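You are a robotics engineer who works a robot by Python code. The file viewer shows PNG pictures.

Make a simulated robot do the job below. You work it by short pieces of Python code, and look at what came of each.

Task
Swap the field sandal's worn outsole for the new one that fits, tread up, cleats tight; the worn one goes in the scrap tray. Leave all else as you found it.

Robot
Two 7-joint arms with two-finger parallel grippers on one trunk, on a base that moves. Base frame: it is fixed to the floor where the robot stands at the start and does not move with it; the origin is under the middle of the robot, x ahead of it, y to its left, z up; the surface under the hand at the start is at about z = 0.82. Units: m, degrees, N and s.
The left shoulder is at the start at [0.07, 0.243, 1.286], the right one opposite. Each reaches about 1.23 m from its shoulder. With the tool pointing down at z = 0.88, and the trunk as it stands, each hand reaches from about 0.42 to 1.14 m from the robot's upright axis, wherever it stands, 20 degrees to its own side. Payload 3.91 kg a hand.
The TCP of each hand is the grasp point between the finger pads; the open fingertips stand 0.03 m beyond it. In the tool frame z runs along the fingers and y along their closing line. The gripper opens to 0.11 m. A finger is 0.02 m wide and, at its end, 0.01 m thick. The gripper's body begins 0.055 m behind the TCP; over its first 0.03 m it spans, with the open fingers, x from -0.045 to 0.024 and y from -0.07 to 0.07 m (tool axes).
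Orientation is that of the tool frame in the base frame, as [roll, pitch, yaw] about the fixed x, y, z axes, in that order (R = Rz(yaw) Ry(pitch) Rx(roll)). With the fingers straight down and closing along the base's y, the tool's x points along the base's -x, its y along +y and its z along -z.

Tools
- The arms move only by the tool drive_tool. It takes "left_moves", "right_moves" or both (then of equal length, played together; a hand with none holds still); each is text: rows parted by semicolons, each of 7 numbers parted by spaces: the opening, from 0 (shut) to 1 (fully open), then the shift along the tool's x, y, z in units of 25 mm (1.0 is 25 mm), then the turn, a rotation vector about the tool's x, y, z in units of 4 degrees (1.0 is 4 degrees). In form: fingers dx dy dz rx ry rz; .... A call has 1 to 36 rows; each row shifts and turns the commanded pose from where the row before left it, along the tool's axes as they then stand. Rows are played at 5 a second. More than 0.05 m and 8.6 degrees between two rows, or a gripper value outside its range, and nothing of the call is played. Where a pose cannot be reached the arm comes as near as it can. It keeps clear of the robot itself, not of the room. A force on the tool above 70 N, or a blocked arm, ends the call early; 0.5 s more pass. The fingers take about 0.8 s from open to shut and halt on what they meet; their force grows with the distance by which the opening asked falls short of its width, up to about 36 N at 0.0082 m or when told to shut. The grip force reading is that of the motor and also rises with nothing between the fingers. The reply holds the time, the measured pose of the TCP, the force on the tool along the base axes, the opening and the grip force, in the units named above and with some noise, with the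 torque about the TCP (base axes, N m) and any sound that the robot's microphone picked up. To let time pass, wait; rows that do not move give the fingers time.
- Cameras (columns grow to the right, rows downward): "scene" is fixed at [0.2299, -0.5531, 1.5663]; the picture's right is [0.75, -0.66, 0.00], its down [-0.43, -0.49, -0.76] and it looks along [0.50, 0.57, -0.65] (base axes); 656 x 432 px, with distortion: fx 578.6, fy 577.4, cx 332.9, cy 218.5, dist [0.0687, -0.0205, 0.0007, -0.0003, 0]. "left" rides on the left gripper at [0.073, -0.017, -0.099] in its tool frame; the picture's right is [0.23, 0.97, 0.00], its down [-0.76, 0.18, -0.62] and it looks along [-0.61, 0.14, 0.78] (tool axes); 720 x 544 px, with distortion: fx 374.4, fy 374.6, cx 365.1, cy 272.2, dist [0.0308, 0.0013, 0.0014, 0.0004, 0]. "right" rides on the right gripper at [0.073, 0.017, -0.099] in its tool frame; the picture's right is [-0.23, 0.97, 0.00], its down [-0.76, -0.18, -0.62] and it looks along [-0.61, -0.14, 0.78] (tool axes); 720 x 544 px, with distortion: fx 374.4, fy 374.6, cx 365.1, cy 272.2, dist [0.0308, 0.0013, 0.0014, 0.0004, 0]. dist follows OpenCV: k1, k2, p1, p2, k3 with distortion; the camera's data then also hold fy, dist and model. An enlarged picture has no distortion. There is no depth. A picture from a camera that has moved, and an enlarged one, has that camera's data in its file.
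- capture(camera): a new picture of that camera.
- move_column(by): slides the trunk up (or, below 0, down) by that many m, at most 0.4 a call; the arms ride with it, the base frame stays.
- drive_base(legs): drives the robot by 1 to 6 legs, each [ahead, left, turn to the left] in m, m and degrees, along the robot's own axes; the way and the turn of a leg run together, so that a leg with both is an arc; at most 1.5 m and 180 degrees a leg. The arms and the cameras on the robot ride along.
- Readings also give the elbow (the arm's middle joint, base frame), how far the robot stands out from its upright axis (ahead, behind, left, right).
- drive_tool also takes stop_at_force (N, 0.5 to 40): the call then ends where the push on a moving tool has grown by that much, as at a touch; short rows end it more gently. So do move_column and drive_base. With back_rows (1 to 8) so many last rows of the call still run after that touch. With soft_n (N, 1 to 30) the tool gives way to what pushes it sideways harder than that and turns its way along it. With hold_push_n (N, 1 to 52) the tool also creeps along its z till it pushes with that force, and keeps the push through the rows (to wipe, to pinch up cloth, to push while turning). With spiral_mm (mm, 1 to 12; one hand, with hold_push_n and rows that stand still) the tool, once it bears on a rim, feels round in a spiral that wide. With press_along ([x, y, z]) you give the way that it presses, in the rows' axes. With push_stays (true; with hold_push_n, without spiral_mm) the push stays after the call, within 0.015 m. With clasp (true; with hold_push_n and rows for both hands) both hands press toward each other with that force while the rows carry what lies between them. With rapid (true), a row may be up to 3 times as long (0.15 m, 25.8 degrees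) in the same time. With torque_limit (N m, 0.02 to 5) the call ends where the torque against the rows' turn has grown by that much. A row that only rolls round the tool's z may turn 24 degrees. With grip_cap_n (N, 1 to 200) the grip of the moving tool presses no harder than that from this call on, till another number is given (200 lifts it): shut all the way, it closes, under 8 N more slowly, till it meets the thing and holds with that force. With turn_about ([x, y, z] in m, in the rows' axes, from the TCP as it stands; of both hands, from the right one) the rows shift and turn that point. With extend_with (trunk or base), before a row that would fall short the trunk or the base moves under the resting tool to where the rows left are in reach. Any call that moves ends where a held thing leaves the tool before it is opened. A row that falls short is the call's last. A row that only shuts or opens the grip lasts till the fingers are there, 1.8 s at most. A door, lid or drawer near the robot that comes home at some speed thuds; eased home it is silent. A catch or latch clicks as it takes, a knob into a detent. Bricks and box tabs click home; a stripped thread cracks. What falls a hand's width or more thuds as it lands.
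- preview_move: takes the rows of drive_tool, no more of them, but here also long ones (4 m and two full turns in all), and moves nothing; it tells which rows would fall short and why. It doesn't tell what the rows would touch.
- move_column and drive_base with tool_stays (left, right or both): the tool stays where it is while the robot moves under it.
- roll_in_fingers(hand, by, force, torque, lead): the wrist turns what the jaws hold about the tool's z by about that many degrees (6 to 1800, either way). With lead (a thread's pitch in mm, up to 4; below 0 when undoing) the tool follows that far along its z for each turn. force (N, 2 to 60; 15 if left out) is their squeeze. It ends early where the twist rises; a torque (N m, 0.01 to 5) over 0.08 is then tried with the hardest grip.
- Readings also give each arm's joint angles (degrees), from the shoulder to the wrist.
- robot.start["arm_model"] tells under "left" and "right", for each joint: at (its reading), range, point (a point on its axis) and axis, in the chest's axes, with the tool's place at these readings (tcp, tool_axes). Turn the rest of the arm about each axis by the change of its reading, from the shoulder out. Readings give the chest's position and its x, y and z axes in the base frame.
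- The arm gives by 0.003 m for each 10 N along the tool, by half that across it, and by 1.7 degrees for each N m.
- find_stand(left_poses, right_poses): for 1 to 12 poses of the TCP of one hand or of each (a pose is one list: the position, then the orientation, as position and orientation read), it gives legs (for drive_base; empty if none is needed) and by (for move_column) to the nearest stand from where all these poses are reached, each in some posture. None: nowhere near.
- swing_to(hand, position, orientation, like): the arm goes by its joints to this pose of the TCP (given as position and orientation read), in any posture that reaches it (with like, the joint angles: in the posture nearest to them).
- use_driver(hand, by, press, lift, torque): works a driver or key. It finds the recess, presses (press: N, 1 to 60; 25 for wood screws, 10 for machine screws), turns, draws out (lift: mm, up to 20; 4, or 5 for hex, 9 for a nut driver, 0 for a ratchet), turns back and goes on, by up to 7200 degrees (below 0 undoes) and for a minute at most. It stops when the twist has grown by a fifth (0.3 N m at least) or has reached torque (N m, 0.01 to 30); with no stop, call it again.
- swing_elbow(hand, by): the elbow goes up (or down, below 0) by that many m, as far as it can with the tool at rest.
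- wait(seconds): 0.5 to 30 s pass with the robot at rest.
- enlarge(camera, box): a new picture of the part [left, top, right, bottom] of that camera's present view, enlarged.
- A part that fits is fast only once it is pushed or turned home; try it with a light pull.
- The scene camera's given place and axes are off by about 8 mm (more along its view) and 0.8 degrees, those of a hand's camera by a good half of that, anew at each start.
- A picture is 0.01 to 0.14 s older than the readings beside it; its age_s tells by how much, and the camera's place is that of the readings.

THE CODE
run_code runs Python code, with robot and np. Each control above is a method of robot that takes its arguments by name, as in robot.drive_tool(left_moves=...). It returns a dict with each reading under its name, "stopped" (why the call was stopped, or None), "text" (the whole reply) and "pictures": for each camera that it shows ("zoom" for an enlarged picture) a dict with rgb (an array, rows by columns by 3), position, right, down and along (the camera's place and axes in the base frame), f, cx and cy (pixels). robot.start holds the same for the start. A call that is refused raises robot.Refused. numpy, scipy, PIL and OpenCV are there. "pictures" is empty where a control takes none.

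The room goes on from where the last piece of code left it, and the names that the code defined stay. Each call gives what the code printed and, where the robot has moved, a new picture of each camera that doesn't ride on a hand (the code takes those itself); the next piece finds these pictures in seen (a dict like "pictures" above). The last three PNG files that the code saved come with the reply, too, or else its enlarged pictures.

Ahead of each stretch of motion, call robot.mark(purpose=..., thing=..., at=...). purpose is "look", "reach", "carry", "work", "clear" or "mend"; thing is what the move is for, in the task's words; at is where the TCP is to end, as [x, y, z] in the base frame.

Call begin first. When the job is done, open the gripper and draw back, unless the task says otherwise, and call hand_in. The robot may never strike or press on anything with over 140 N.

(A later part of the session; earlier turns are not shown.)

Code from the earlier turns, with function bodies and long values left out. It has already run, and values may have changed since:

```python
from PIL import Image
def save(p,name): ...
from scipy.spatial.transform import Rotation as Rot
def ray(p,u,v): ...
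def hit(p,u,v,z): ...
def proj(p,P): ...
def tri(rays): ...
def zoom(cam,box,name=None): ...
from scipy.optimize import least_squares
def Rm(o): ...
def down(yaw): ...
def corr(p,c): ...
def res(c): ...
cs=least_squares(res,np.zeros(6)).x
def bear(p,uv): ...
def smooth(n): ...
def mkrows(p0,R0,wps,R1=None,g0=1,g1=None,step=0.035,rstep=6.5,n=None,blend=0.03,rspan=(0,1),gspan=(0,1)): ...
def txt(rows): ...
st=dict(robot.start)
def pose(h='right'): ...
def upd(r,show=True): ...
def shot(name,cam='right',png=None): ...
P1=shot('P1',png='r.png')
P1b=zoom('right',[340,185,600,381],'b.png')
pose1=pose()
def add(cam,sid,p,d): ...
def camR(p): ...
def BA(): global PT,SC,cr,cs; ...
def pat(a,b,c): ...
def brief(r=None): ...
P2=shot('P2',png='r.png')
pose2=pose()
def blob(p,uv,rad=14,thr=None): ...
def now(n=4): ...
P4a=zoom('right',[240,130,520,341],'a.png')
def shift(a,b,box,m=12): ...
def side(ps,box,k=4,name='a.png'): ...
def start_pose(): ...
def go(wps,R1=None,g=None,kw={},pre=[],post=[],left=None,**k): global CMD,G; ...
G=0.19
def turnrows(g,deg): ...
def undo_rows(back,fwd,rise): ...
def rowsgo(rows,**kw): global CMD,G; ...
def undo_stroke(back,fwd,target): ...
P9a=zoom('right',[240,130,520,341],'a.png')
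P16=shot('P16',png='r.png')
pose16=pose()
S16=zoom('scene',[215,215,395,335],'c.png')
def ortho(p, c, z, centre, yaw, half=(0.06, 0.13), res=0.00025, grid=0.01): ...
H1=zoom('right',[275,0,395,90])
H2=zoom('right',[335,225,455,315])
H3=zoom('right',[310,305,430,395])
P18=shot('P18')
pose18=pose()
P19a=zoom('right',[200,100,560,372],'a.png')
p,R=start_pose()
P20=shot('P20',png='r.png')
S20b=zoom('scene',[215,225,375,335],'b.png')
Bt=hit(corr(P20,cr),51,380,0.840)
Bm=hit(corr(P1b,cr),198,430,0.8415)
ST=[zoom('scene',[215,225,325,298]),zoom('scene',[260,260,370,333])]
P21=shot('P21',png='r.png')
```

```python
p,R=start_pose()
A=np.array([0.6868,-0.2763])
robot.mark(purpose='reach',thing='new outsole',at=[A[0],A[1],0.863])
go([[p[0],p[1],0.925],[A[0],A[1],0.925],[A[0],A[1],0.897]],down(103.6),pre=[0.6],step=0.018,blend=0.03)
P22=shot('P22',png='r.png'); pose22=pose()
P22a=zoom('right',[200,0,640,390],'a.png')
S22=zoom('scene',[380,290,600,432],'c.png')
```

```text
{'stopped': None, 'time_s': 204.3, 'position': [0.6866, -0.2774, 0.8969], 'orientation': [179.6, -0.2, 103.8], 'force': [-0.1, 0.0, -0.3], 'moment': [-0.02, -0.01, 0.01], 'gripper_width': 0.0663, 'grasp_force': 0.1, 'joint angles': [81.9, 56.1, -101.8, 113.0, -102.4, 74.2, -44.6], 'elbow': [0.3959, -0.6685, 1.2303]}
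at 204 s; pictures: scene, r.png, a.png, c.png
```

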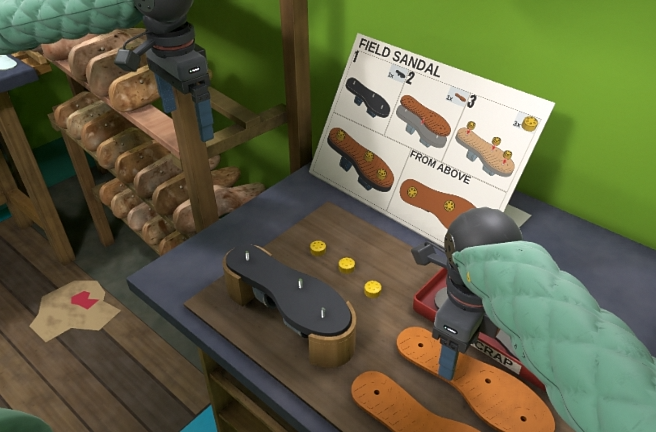

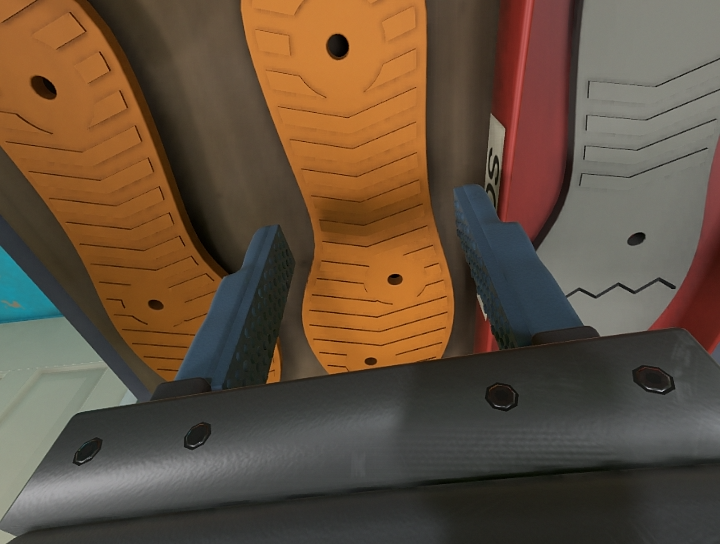

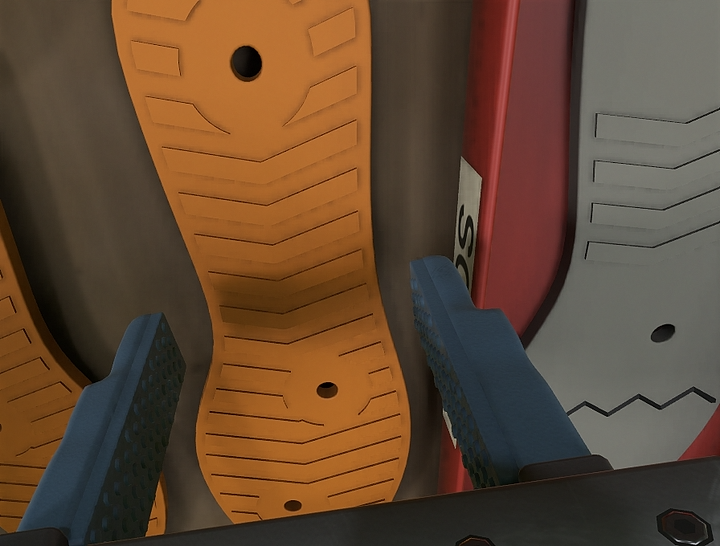

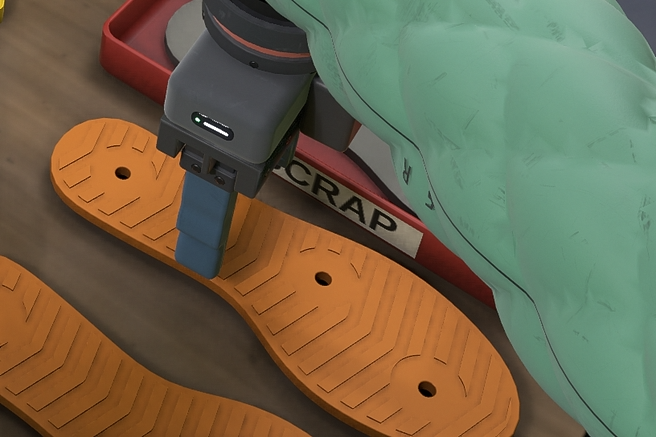

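```python
add('r','P22',P22a,{'Ah':(246.5,63.5),'Am':(327.5,389.5),'At':(293,505.5)})
add('r','P22',P22,{'Bh':(43.5,87),'Bm':(156,304.5),'l1':(504,127),'l2':(491,113)})
add('r','P1',P1b,{'Bm':(198,430)})
add('r','P20',P20,{'Ah':(36,87),'Am':(179.5,298),'At':(186,372.5),'Bt':(51,380)})
add('r','P21',P21,{'Am':(151.5,348.5),'Bt':(11,432)})
# studs' tips and the crack, as they stood before the worn sole was gripped
add('r','P16',H1,{'sh':(353,116)});add('r','P16',H2,{'sm':(369,311)});add('r','P16',H3,{'st':(365,348)})
add('s','S',S20b,{'sh':(136.5,107),'sm':(348.5,217.5),'st':(438.5,333)})
BA()
for z in (0.838,0.840):
    h=[hit(corr(P22a,cr),*uv,z) for uv in [(246.5,63.5),(327.5,389.5),(293,505.5)]]; print(z,h,pat(*h))
Image.fromarray(ortho(P22a,cr,0.839,A,103.6,half=(0.06,0.05),res=0.00015)).save('a.png')
```

```text
rms 0.5166762664774968 max 2.0929180658683184
cs [-0.0062  0.0097  0.0102  0.0036 -0.0114 -0.003 ] [0.0022 0.0025 0.0008 0.003  0.0025 0.0014]
cr [-0.0013 -0.0043 -0.0001  0.0023  0.0005 -0.0041] [0.0003 0.0006 0.0005 0.0019 0.0015 0.0015]
Ah [ 0.6761 -0.2184  0.8423] [0.0003 0.0003 0.0007]
Am [ 0.7028 -0.3217  0.8424] [0.0003 0.0004 0.0007]
At [ 0.6915 -0.388   0.8425] [0.0004 0.0004 0.0008]
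Bh [ 0.5701 -0.2335  0.8426] [0.0003 0.0004 0.0007]
Bm [ 0.574  -0.3406  0.8424] [0.0007 0.001  0.0011]
Bt [ 0.6017 -0.4026  0.8407] [0.0028 0.0033 0.0022]
cm [ 0.5824 -0.0515  0.919 ] [0.0003 0.0003 0.0007]
ct [ 0.5717 -0.1178  0.9191] [0.0002 0.0003 0.0006]
l1 [ 0.7364 -0.2414  0.8534] [0.0004 0.0003 0.0009]
l2 [ 0.7368 -0.2418  0.8338] [0.0004 0.0003 0.001 ]
l3 [ 0.7509 -0.3407  0.8533] [0.0004 0.0004 0.0009]
l4 [ 0.7508 -0.3406  0.8346] [0.0004 0.0004 0.001 ]
sh [0.5543 0.0514 0.9166] [0.0003 0.0004 0.0008]
sm [ 0.5813 -0.0513  0.9158] [0.0004 0.0004 0.0007]
st [ 0.5708 -0.1175  0.9154] [0.0004 0.0005 0.0007]
y0 [ 0.5366 -0.0954  0.9074] [0.0002 0.0003 0.0006]
y1 [ 0.545  -0.0863  0.9073] [0.0002 0.0003 0.0006]
y2 [ 0.5559 -0.0923  0.9076] [0.0002 0.0003 0.0006]
y6 [ 0.5954 -0.0855  0.9054] [0.0024 0.0025 0.0041]
y7 [ 0.6025 -0.0781  0.9078] [0.0029 0.003  0.0046]
y8 [ 0.6131 -0.0843  0.9078] [0.0021 0.0019 0.003 ]
z0 [ 0.5372 -0.0946  0.907 ] [0.0003 0.0003 0.0007]
z1 [ 0.5456 -0.0856  0.9064] [0.0003 0.0003 0.0007]
z2 [ 0.5565 -0.0916  0.9069] [0.0003 0.0003 0.0007]
z3 [ 0.5651 -0.0826  0.9066] [0.0003 0.0003 0.0007]
z4 [ 0.5757 -0.0888  0.907 ] [0.0002 0.0003 0.0007]
z5 [ 0.5843 -0.0798  0.9066] [0.0003 0.0003 0.0007]
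z6 [ 0.5949 -0.0861  0.907 ] [0.0003 0.0003 0.0007]
z7 [ 0.6036 -0.077   0.9069] [0.0003 0.0003 0.0007]
z8 [ 0.6143 -0.0834  0.9068] [0.0003 0.0003 0.0007]
0.838 [array([ 0.6754, -0.2186,  0.838 ]), array([ 0.7029, -0.3251,  0.838 ]), array([ 0.6915, -0.3938,  0.838 ])] (np.float64(0.17588535844961906), np.float64(0.10856484659223634), np.float64(0.017623458503590185), np.float64(-84.75065390561674))
0.84 [array([ 0.6755, -0.2184,  0.84  ]), array([ 0.7027, -0.3235,  0.84  ]), array([ 0.6914, -0.3913,  0.84  ])] (np.float64(0.17362684573295964), np.float64(0.10717078463749447), np.float64(0.017397158796254024), np.float64(-84.75065390561677))
at 204 s; pictures: a.png
```

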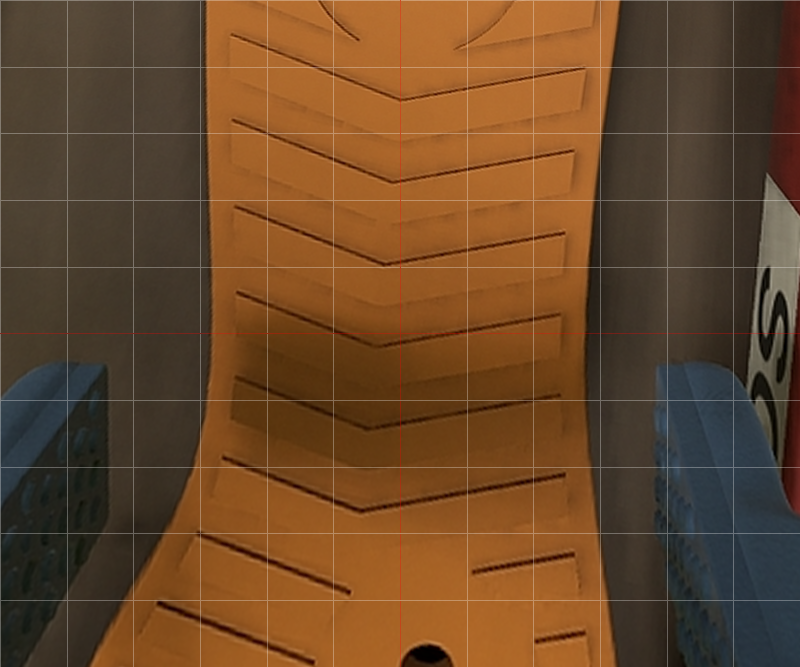

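```python
print('cleat on board',tri([ray(corr(P16,cr),613,148),ray(corr(S16,cs),479,176)]))
go([[A[0],A[1]-0.001,0.8668]],down(103.6),step=0.007,kw=dict(stop_at_force=5))
if not st['stopped'] and abs(pose()[0][2]-0.8668)<0.0018:
    rowsgo([[0.42,0,0,0,0,0,0]])
P23=shot('P23',png='r.png'); pose23=pose()
S23=zoom('scene',[390,320,510,400],'c.png')
```

```text
cleat on board (array([ 0.7084, -0.0144,  0.8408]), [1.5575891660882039e-06, 1.5575891661625247e-06])
{'stopped': None, 'time_s': 206.2, 'position': [0.6872, -0.2783, 0.8642], 'orientation': [179.8, 0.1, 103.8], 'force': [0.2, 0.1, 1.4], 'moment': [0.05, -0.02, 0.01], 'gripper_width': 0.0663, 'grasp_force': 0.1, 'joint angles': [80.2, 55.0, -103.3, 111.3, -104.1, 72.2, -44.6], 'elbow': [0.4037, -0.6641, 1.2212]}
at 206 s; pictures: scene, r.png, c.png
```

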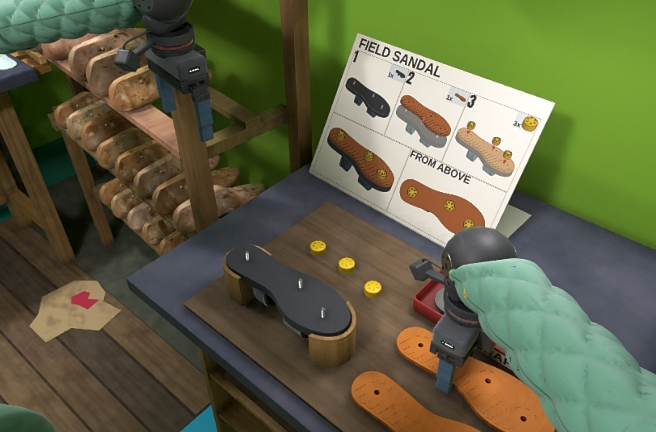

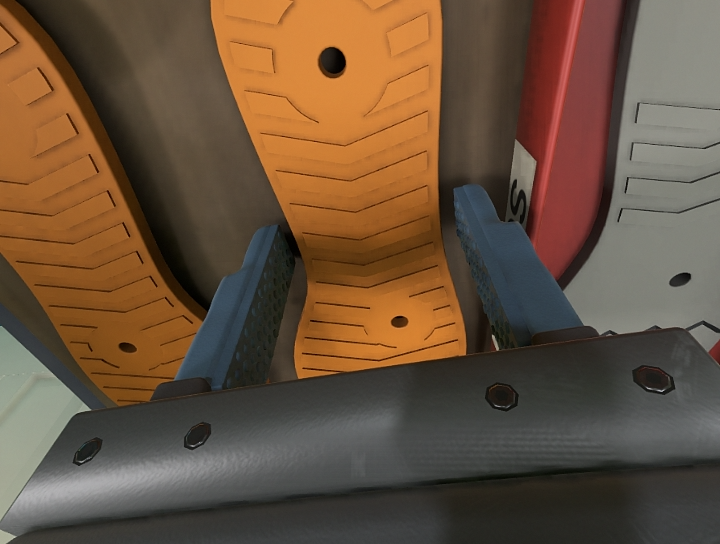

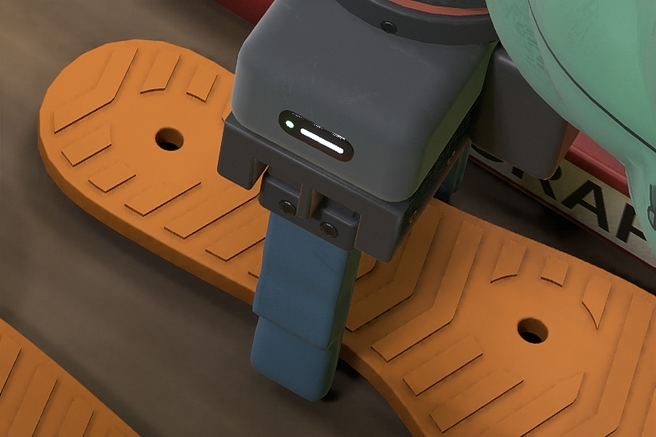

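```python
rowsgo([[0.57,0,0,-0.0018/0.025,0,0,0],[0.42,0,0,0,0,0,0]])
P24=shot('P24',png='r.png'); pose24=pose()
S24=zoom('scene',[390,320,510,400],'c.png')
```

```text
{'stopped': None, 'time_s': 206.9, 'position': [0.6877, -0.2779, 0.867], 'orientation': [179.8, -0.1, 103.8], 'force': [0.3, 0.2, -0.4], 'moment': [0.02, 0.0, 0.0], 'gripper_width': 0.0559, 'grasp_force': 33.3, 'joint angles': [80.3, 55.0, -103.1, 111.3, -103.8, 72.3, -44.7], 'elbow': [0.4032, -0.6653, 1.2182]}
at 207 s; pictures: scene, r.png, c.png
```

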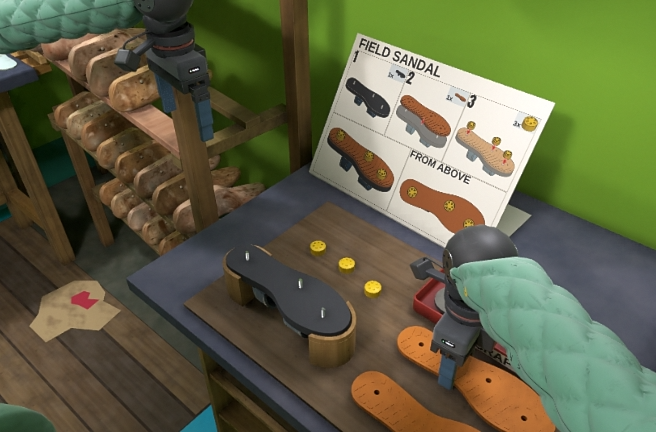

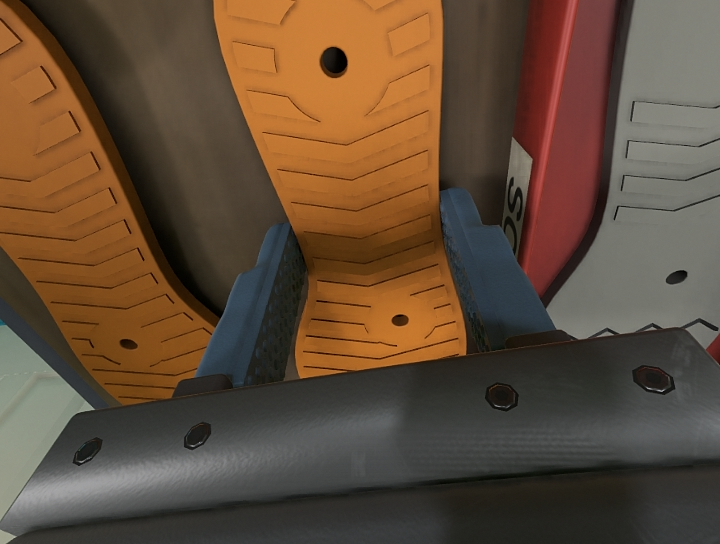

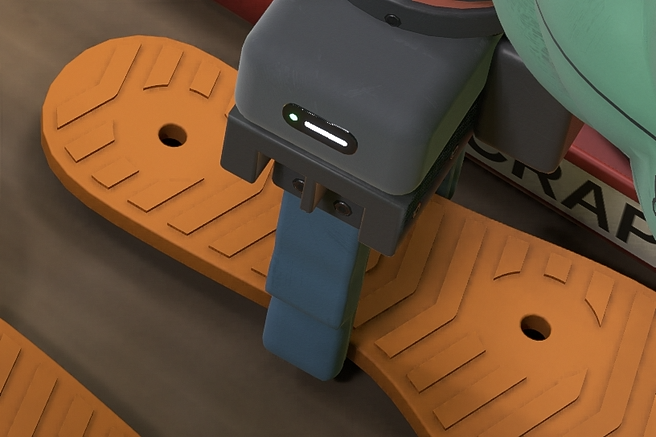

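```python
# hand camera in the tool frame, from a reading and its picture
def cam_tool(p):
    q=dict(p); q['position'],q['right'],q['down'],q['along']=CT; return q
acc=[]
for pic,(pp,RR) in [(P1,pose1),(P2,pose2),(P16,pose16),(P18,pose18),(P22,pose22),(P23,pose23),(P24,pose24)]:
    acc.append([RR.T@(pic['position']-pp),RR.T@pic['right'],RR.T@pic['down'],RR.T@pic['along']])
acc=np.array(acc); print(acc[:,0]); CT=acc.mean(0); print(CT)
def tool_from_pic(p):
    Rc=camR(p); Rt=camR(cam_tool(p)); R=Rc@Rt.T; return np.asarray(p['position'])-R@CT[0],R
Hh=zoom('right',[274,16,394,106]);Hm=zoom('right',[340,275,460,365])
side([Hh,Hm],(200,120,520,420),k=2,name='a.png')
side(ST,(100,100,450,330),k=2,name='b.png')
```

```text
[[ 0.0736  0.0166 -0.0989]
 [ 0.0735  0.0178 -0.0988]
 [ 0.0736  0.0179 -0.0992]
 [ 0.073   0.0164 -0.0992]
 [ 0.074   0.0173 -0.0991]
 [ 0.0748  0.0166 -0.1014]
 [ 0.0734  0.0184 -0.0991]]
[[ 0.0737  0.0173 -0.0994]
 [-0.227   0.9739 -0.0006]
 [-0.7612 -0.1778 -0.6236]
 [-0.6075 -0.1411  0.7817]]
at 207 s; pictures: a.png, b.png
```

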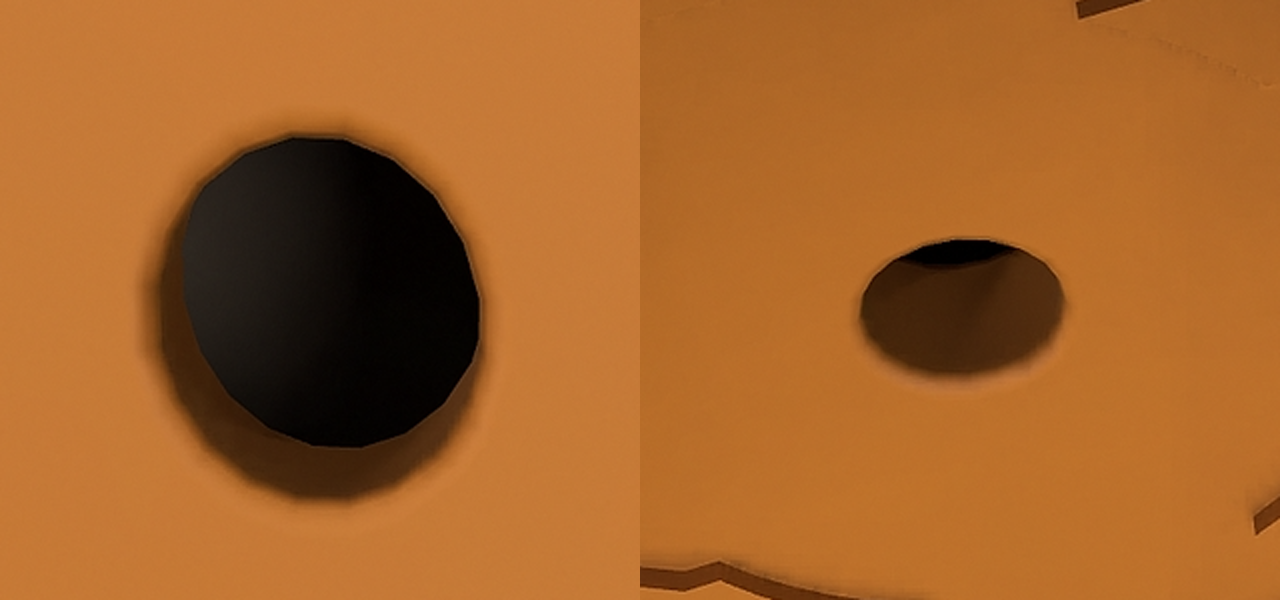

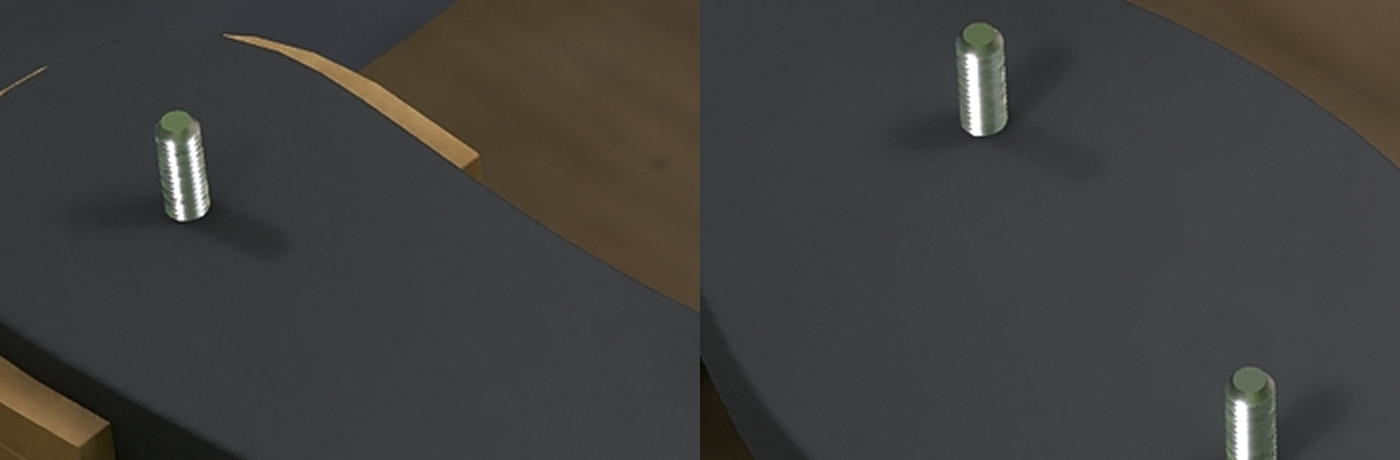

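```python
CT[0]=[0.0733,0.0171,-0.099]
def in_tool(p,uv,z):
    o,d=ray(corr(cam_tool(p),cr),*uv); return o+d*(z-o[2])/d[2]
def holes(p1,uv1,p2,uv2,D=0.1064):
    zs=np.linspace(0.018,0.032,141); e=[abs(np.linalg.norm(in_tool(p1,uv1,z)-in_tool(p2,uv2,z))-D) for z in zs]; z=zs[np.argmin(e)]
    return in_tool(p1,uv1,z),in_tool(p2,uv2,z)
hh,hm=holes(Hh,(359,279),Hm,(361,274)); print('new',hh,hm)
print('worn',holes(P20,(334.5,64),P20,(399.5,319)))
print([tool_from_pic(x)[0] for x in (P18,P19a,P22,P23,P24)])
sh,sm,s_t=PT['sh'],PT['sm'],PT['st']
def place(hh,hm,sh,sm):
    f=lambda x: np.r_[(np.r_[x[:2],0]+down(x[2])@hh-sh)[:2],(np.r_[x[:2],0]+down(x[2])@hm-sm)[:2]]
    return least_squares(f,[0.56,0,104],x_scale=[.001,.001,1],xtol=1e-14,ftol=1e-14,gtol=1e-14).x
X=place(hh,hm,sh,sm); print(X, 'worn would be',place(*holes(P20,(334.5,64),P20,(399.5,319)),sh,sm))
p,R=start_pose()
robot.mark(purpose='carry',thing='new outsole',at=[X[0],X[1],0.932])
go([[p[0],p[1],0.99],[X[0],X[1],0.99],[X[0],X[1],0.953]],down(X[2]),step=0.02,blend=0.04)
P25=shot('P25',png='r.png'); print(tool_from_pic(P25)[0])
Hh2=zoom('right',[274,16,394,106]);Hm2=zoom('right',[340,275,460,365])
side([Hh2,Hm2],(200,120,520,420),k=2,name='a.png')
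S25=zoom('scene',[215,215,375,325],'c.png')
```

```text
new [0.0596 0.0034 0.0239] [-0.0467  0.0044  0.0239]
worn (array([0.059 , 0.0033, 0.0253]), array([-0.0474,  0.0041,  0.0253]))
[array([ 0.5653, -0.0054,  0.9322]), array([ 0.5657, -0.0053,  0.9372]), array([ 0.6868, -0.2766,  0.897 ]), array([ 0.6862, -0.2768,  0.8665]), array([ 0.6889, -0.2776,  0.8672])]
[  0.5656  -0.0071 104.1639] worn would be [  0.5657  -0.0064 104.2858]
{'stopped': None, 'time_s': 212.3, 'position': [0.5646, -0.0078, 0.9534], 'orientation': [-180.0, 0.2, 104.2], 'force': [-0.2, 0.4, -1.2], 'moment': [0.03, -0.02, -0.01], 'gripper_width': 0.0559, 'grasp_force': 32.4, 'joint angles': [83.8, 32.6, -100.2, 123.9, -102.5, 81.8, -11.5], 'elbow': [0.5407, -0.4987, 1.2269]}
[ 0.5656 -0.0077  0.9528]
at 212 s; pictures: scene, r.png, a.png, c.png
```

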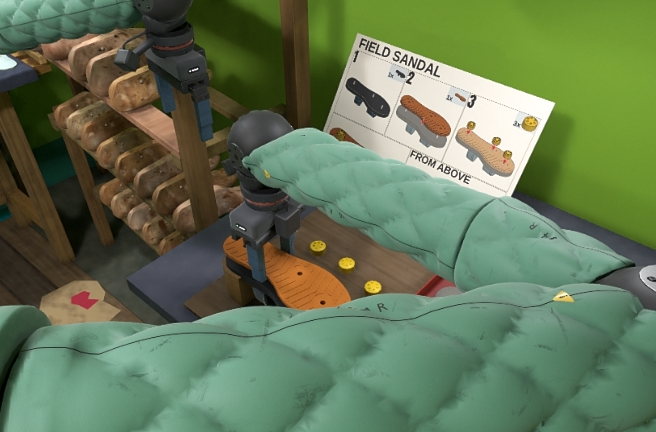

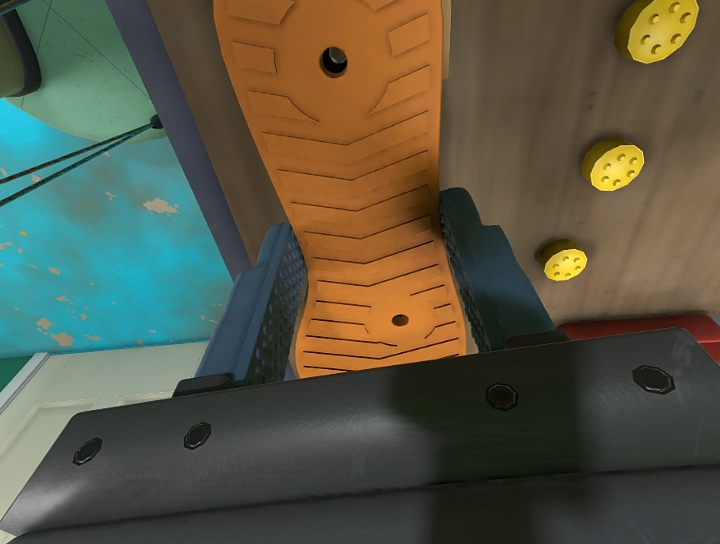

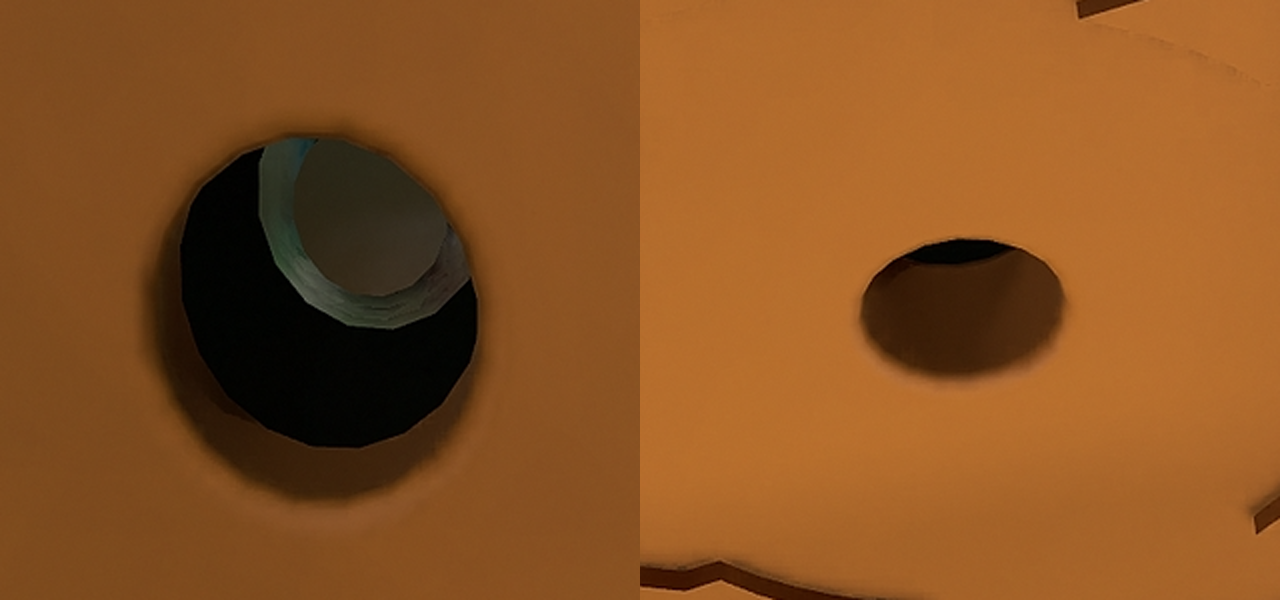

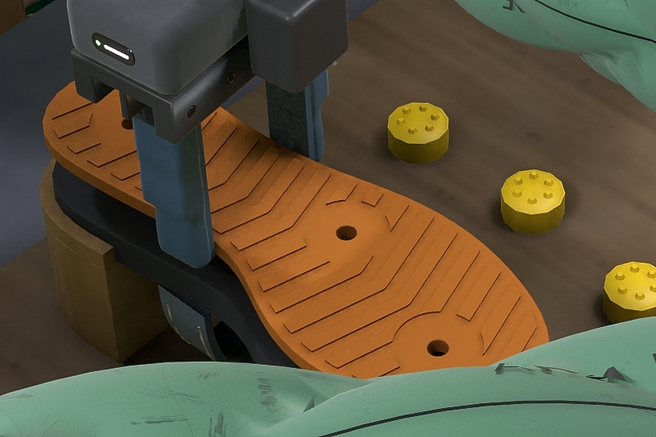

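```python
print('heel stud - hole (tool)',in_tool(Hh2,(386,225),0.037)-hh)
for z in (0.928,0.929,0.930):
    print(z,hit(corr(S20b,cs),348.5,217.5,0.916)-hit(corr(S25,cs),346,233,z),hit(corr(S20b,cs),438.5,333,0.916)-hit(corr(S25,cs),438,348,z))
```

```text
heel stud - hole (tool) [0.0002 0.0006 0.0131]
0.928 [-0.0003 -0.0012 -0.012 ] [-0.0008 -0.0009 -0.012 ]
0.929 [ 0.0002 -0.0004 -0.013 ] [-0.0002 -0.0002 -0.013 ]
0.93 [ 0.0008  0.0004 -0.014 ] [ 0.0003  0.0005 -0.014 ]
at 212 s; pictures: none, as the robot has not moved
```

```python
rows=[[G,0,0.0003/0.025,0.0025/0.025,0,0,0]]+[[G,0,0,0.0025/0.025,0,0,0]]*9
rowsgo(rows,stop_at_force=6)
P26=shot('P26',png='r.png'); print(tool_from_pic(P26)[0])
S26=zoom('scene',[215,215,375,325],'c.png')
```

```text
{'stopped': "stopped in row 10 (right hand): the force on the tool changed by as much as was asked; the commanded pose now lies on the row's line, as far along as the tool got", 'time_s': 215.0, 'position': [0.567, -0.0071, 0.9311], 'orientation': [-179.9, 0.2, 104.2], 'force': [-0.6, -0.1, -0.6], 'moment': [0.04, -0.01, 0.0], 'gripper_width': 0.0555, 'grasp_force': 32.3, 'joint angles': [82.3, 32.4, -101.1, 123.0, -104.4, 80.9, -11.8], 'elbow': [0.5401, -0.5024, 1.2138]}
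  >> stopped in row 10 (right hand): the force on the tool changed by as much as was asked; the commanded pose now lies on the row's line, as far along as the tool got
[ 0.566  -0.0071  0.9322]
at 215 s; pictures: scene, r.png, c.png
```

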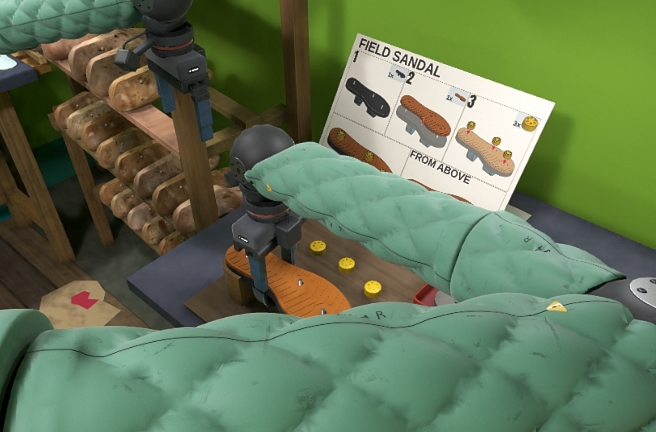

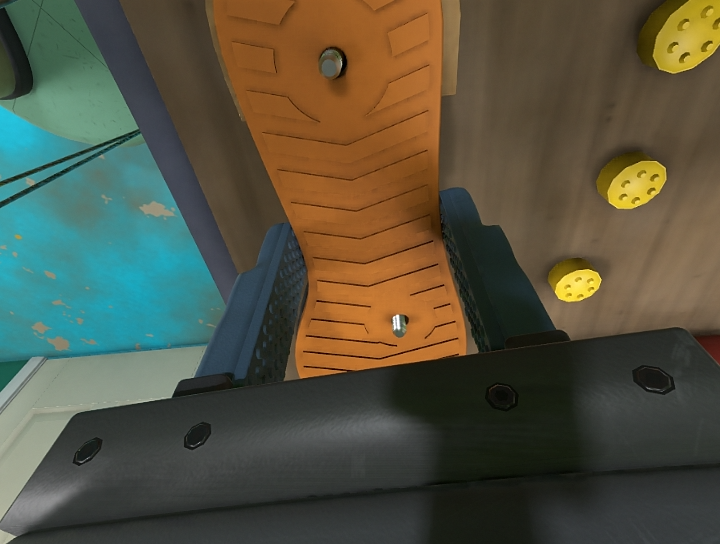

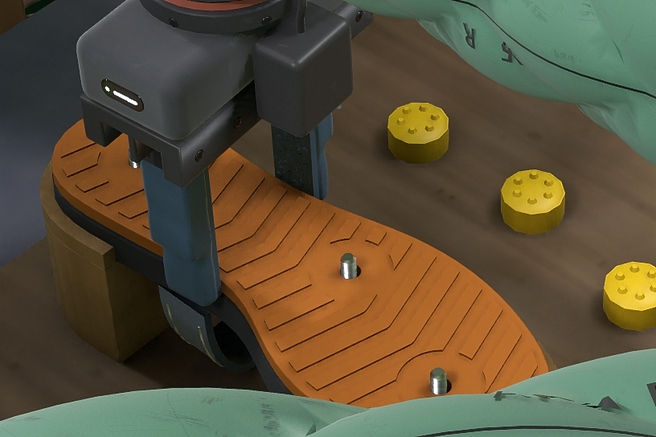

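```python
def cleat_hover(name,xy,yaw,pre,g=0.38):
    p,R=start_pose()
    robot.mark(purpose='reach',thing=name+' cleat',at=[xy[0],xy[1],0.863])
    go([[p[0],p[1],0.982],[xy[0],xy[1],0.982],[xy[0],xy[1],0.886]],down(yaw),g=g,gspan=(0.2,0.7),pre=pre,step=0.02,rstep=6.8,rspan=(0.08,0.95),blend=0.035)
cleat_hover('middle',[0.709,-0.0152],149.6,[0.62])
Q=zoom('right',[240,100,520,311],'a.png'); print(tool_from_pic(Q)[0])
S27=zoom('scene',[215,225,375,335],'c.png')
```

```text
{'stopped': None, 'time_s': 218.7, 'position': [0.7076, -0.0151, 0.8854], 'orientation': [179.9, -0.3, 149.6], 'force': [0.7, 0.4, 0.0], 'moment': [0.01, 0.03, 0.01], 'gripper_width': 0.0436, 'grasp_force': 0.2, 'joint angles': [82.2, 29.8, -102.5, 104.3, -101.2, 75.7, -72.9], 'elbow': [0.553, -0.479, 1.2123]}
[ 0.7072 -0.0161  0.8874]
at 219 s; pictures: scene, a.png, c.png
```

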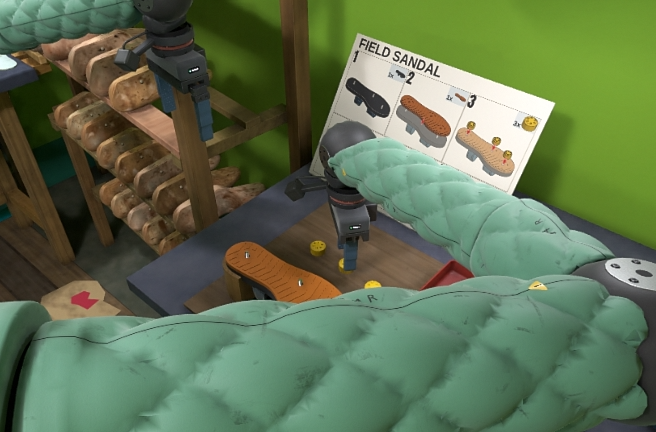

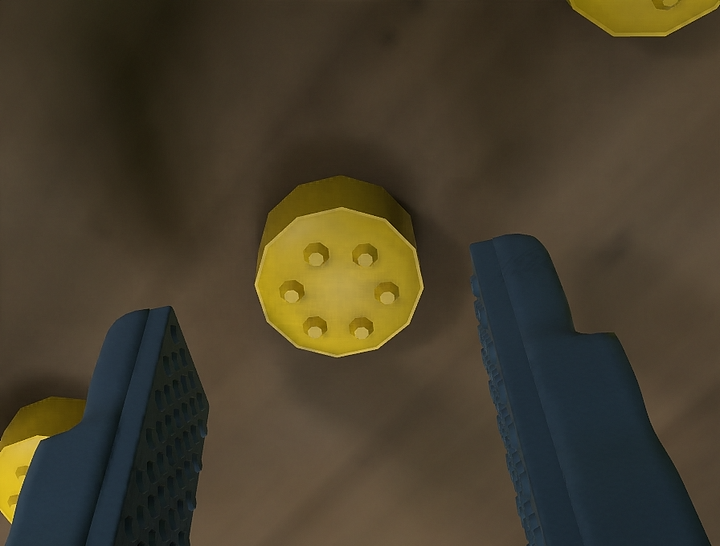

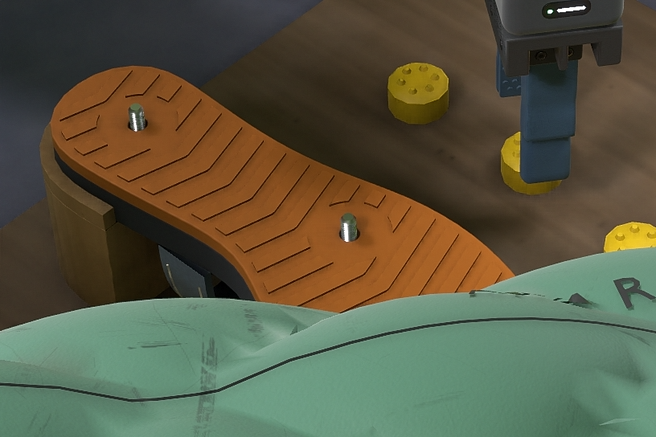

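```python
def cleat_fit(p,uvs,Rr=0.014):
    # uvs: left,right,top,bottom corners of the top face
    q=corr(cam_tool(p),cr)
    def f(x):
        P=[x[:3]+Rr*np.array([np.cos(x[3]+a),np.sin(x[3]+a),0]) for a in np.radians([-90,90,0,180])]
        return (proj(q,P)-np.array(uvs)).ravel()
    s=least_squares(f,[0,0,0.03,0.2],x_scale=[.001,.001,.001,.1]); return s.x[:3],np.degrees(s.x[3]),np.abs(s.fun).max()
print('held before (mid)',cleat_fit(P9a,[(237,285),(427,288),(333,203),(330,364)]))
print('toe on sandal at TCP .938',cleat_fit(P4a,[(235,283),(426,296),(335,208),(323,366)]))
c,a,e=cleat_fit(Q,[(255,279),(423,287),(342,207),(336,357)]); print(c,a,e)
def rel(d,n,g=None,turn=0):
    g=G if g is None else g
    w=np.diff(smooth(n)); wl=np.diff(np.clip(smooth(n)*1.6,0,1))
    return [[g,d[0]*b/0.025,d[1]*b/0.025,d[2]*a/0.025,0,0,turn*b/4] for a,b in zip(w,wl)]
```

```text
held before (mid) (array([-0.0004,  0.0001,  0.0221]), np.float64(13.642093848682695), np.float64(1.5478208950601697))
toe on sandal at TCP .938 (array([-0.0008, -0.0003,  0.022 ]), np.float64(16.727069674084348), np.float64(2.327230042658016))
[-0.0009  0.0014  0.0462] 15.031449997154814 2.6958856486448894
at 219 s; pictures: none, as the robot has not moved
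```

```python
RC=0.01386
c,a,e=cleat_fit(Q,[(255,279),(423,287),(342,207),(336,357)],RC); print(c)
def pick(c):
    rowsgo(rel([c[0],c[1],c[2]-0.0213],4)+[[G,0,0,0,0,0,0],[0.2,0,0,0,0,0,0]])
def to_stud(name,s,yaw):
    p,R=start_pose()
    robot.mark(purpose='carry',thing=name+' cleat',at=[s[0],s[1],0.944])
    go([[p[0],p[1],0.982],[s[0],s[1],0.985],[s[0],s[1],0.972]],down(yaw),step=0.018,rspan=(0.15,0.95),blend=0.035)
pick(c)
if st['right_gripper_width']>0.024: to_stud('middle',sm,210)
Q=zoom('right',[240,100,520,311],'a.png'); print(tool_from_pic(Q)[0])
P28=shot('P28',png='r.png')
S28=zoom('scene',[245,235,365,315],'c.png')
```

```text
[-0.0001  0.0016  0.0448]
{'stopped': None, 'time_s': 220.6, 'position': [0.709, -0.0128, 0.863], 'orientation': [179.6, -0.3, 149.7], 'force': [-0.8, -0.5, 0.1], 'moment': [-0.01, 0.01, -0.02], 'gripper_width': 0.0266, 'grasp_force': 18.2, 'joint angles': [80.6, 29.3, -103.0, 103.2, -102.8, 74.3, -73.0], 'elbow': [0.5504, -0.4741, 1.1968]}
  >> right_mean force: [0.31, 0.09, 0.16]
{'stopped': None, 'time_s': 223.9, 'position': [0.5814, -0.0505, 0.9713], 'orientation': [-179.4, -0.3, -150.3], 'force': [-0.4, 0.6, 0.4], 'moment': [-0.02, -0.01, -0.03], 'gripper_width': 0.0266, 'grasp_force': 18.6, 'joint angles': [89.2, 36.8, -103.7, 124.8, -99.3, 79.3, -120.7], 'elbow': [0.523, -0.5372, 1.2675]}
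[ 0.5814 -0.0506  0.9704]
at 224 s; pictures: scene, a.png, r.png, c.png
```

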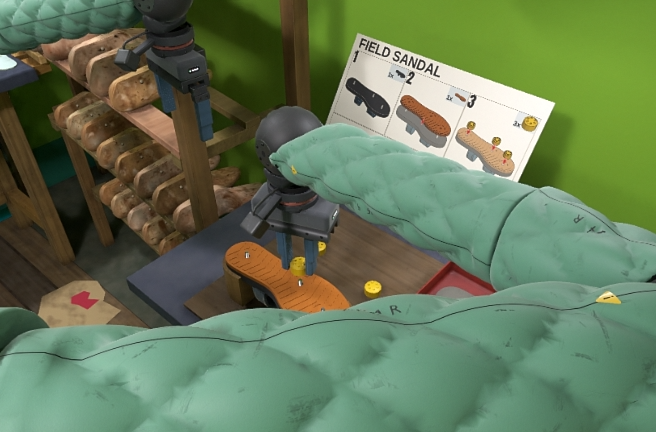

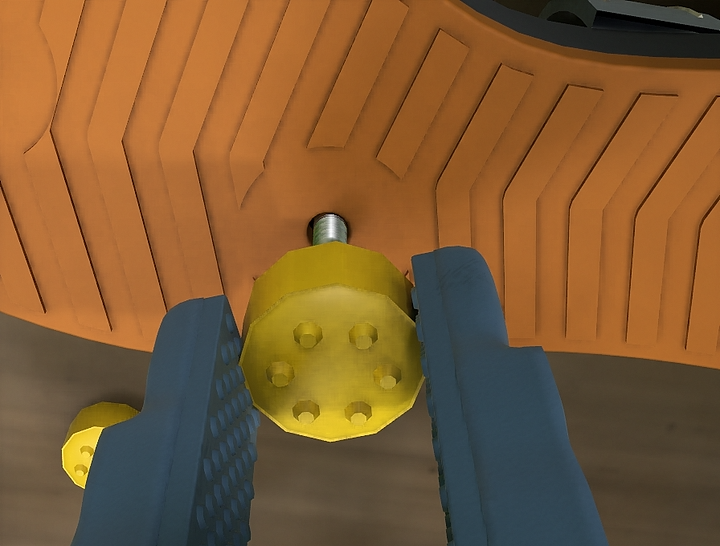

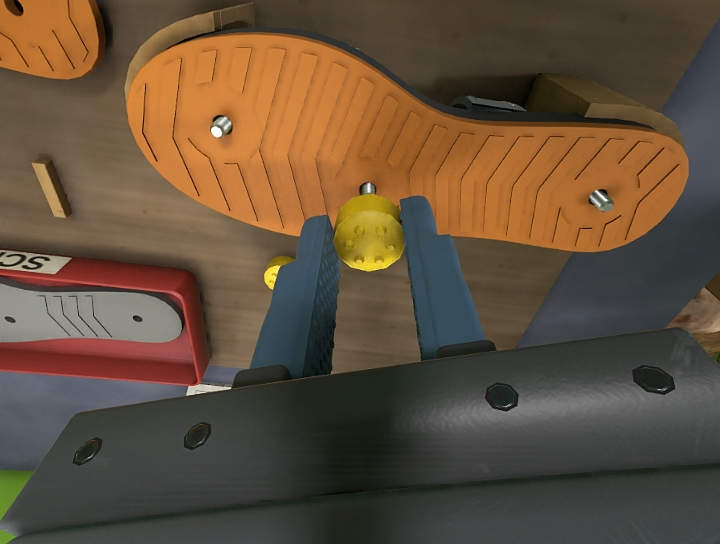

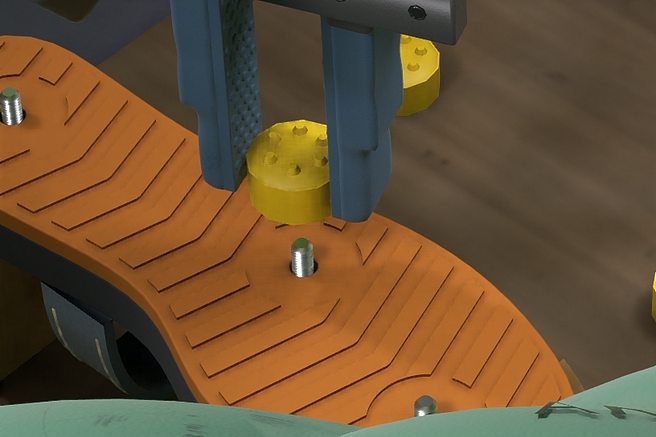

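```python
c,a,e=cleat_fit(Q,[(240,361),(428,369),(338,284),(330,441)],RC); print('cleat in hand',c,a,e)
pt,Rt=tool_from_pic(Q); print(pt,Rot.from_matrix(Rt).as_euler('xyz',degrees=True))
cb=pt+Rt@(c+[0,0,0.0122]); print('cleat bottom',cb)
for z in (0.915,0.916,0.917):
    a_,b_=hit(corr(P28,cr),608,206,z),hit(corr(P28,cr),215.5,131.5,z); u=(b_-a_)/np.linalg.norm(b_-a_)
    print(z,a_,b_,np.linalg.norm(a_-b_),'mid',a_+(b_-a_)*0.618+0.017*np.array([-u[1],u[0],0]), hit(corr(Q,cr),329,229,z-0.0085))
print('scene: cleat top',hit(corr(S28,cs),298,155,cb[2]+0.0122),'stud',hit(corr(S28,cs),300.5,243,0.916))
```

```text
cleat in hand [-0.0011  0.0003  0.0226] 15.256798319753216 1.8389354841324348
[ 0.5814 -0.0506  0.9704] [-179.5075   -0.2655 -150.4188]
cleat bottom [ 0.5822 -0.0501  0.9356]
0.915 [0.5538 0.0521 0.915 ] [ 0.5709 -0.1177  0.915 ] 0.170681454091851 mid [ 0.5813 -0.0512  0.915 ] [ 0.5806 -0.0514  0.9065]
0.916 [0.5535 0.0513 0.916 ] [ 0.5705 -0.1174  0.916 ] 0.16955830511553943 mid [ 0.5809 -0.0513  0.916 ] [ 0.5801 -0.0516  0.9075]
0.917 [0.5532 0.0504 0.917 ] [ 0.5701 -0.1171  0.917 ] 0.1684351561392279 mid [ 0.5805 -0.0514  0.917 ] [ 0.5796 -0.0517  0.9085]
scene: cleat top [ 0.5831 -0.0494  0.9478] stud [ 0.5811 -0.0509  0.916 ]
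at 224 s; pictures: none, as the robot has not moved
```

```python
def meanR(pic):
    return Rot.from_matrix([tool_from_pic(pic)[1],pose()[1]]).mean().as_matrix()
def onto(dxy,depth,pic,force=5):
    R=meanR(pic); yaw=np.degrees(np.arctan2(R[1,0],R[0,0]))
    rows=mkrows([0,0,0],R,[[dxy[0],dxy[1],-0.012]],down(yaw),G,G,n=3)
    n=int(np.ceil((depth-0.012)/0.002)); rows+=[[G,0,0,(depth-0.012)/n/0.025,0,0,0]]*n
    return rowsgo(rows,stop_at_force=force,turn_about=[0,0,0.034])
onto([-0.0013,-0.001],0.030,Q)
Q=zoom('right',[240,100,520,311],'a.png'); print(tool_from_pic(Q)[0])
S29=zoom('scene',[245,235,365,315],'c.png')
```

```text
{'stopped': "stopped in row 10 (right hand): the force on the tool changed by as much as was asked; the commanded pose now lies on the row's line, as far along as the tool got", 'time_s': 226.3, 'position': [0.5799, -0.0533, 0.9505], 'orientation': [179.8, 0.3, -150.3], 'force': [0.3, 1.0, -0.2], 'moment': [0.0, -0.03, -0.02], 'gripper_width': 0.0266, 'grasp_force': 17.6, 'joint angles': [87.5, 37.4, -104.4, 124.6, -101.5, 77.7, -120.9], 'elbow': [0.5197, -0.544, 1.2571]}
  >> stopped in row 10 (right hand): the force on the tool changed by as much as was asked; the commanded pose now lies on the row's line, as far along as the tool got
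[ 0.5806 -0.0533  0.95  ]
at 226 s; pictures: scene, a.png, c.png
```

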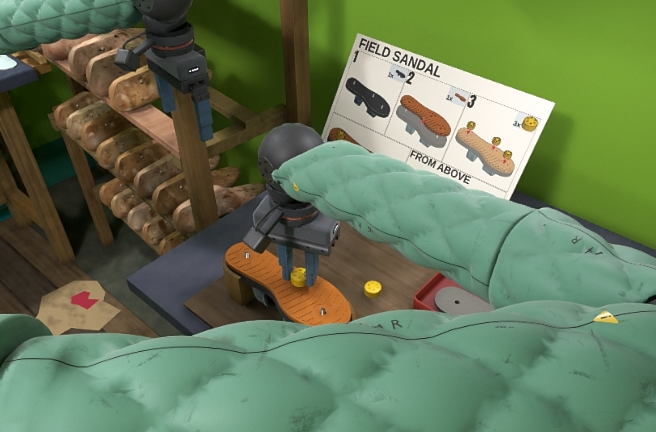

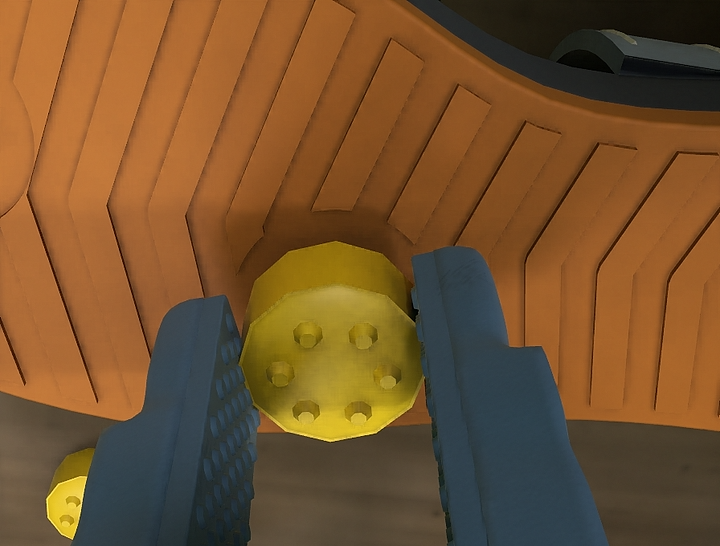

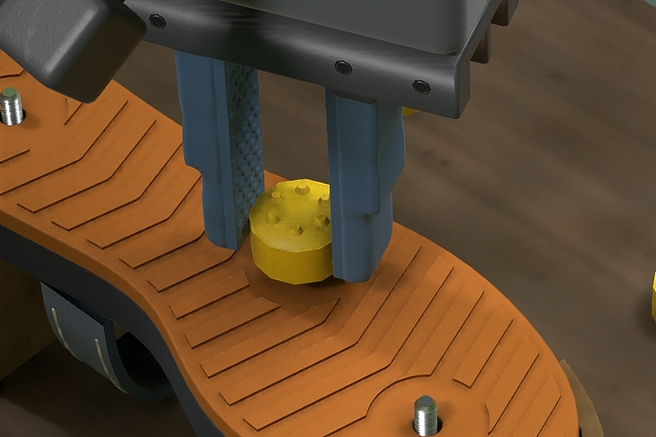

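```python
P29=shot('P29',png='r.png')
pt,Rt=tool_from_pic(P29); print(pt,'cleat',pt+Rt@(c+[0,0,0.0122]))
for z in (0.9275,0.9285,0.9295): print(z,hit(corr(S29,cs),298.8,212,z))
print(hit(corr(S28,cs),297.3,152.3,0.9485))
T1=zoom('right',[120,60,240,150]);T2=zoom('right',[590,150,710,240])
side([T1,T2],(0,0,720,540),k=1,name='a.png')
```

```text
[ 0.5806 -0.0533  0.95  ] cleat [ 0.5815 -0.0523  0.9152]
0.9275 [ 0.5815 -0.0503  0.9275]
0.9285 [ 0.581  -0.0511  0.9285]
0.9295 [ 0.5804 -0.0519  0.9295]
[ 0.5831 -0.0491  0.9485]
at 226 s; pictures: r.png, a.png
```

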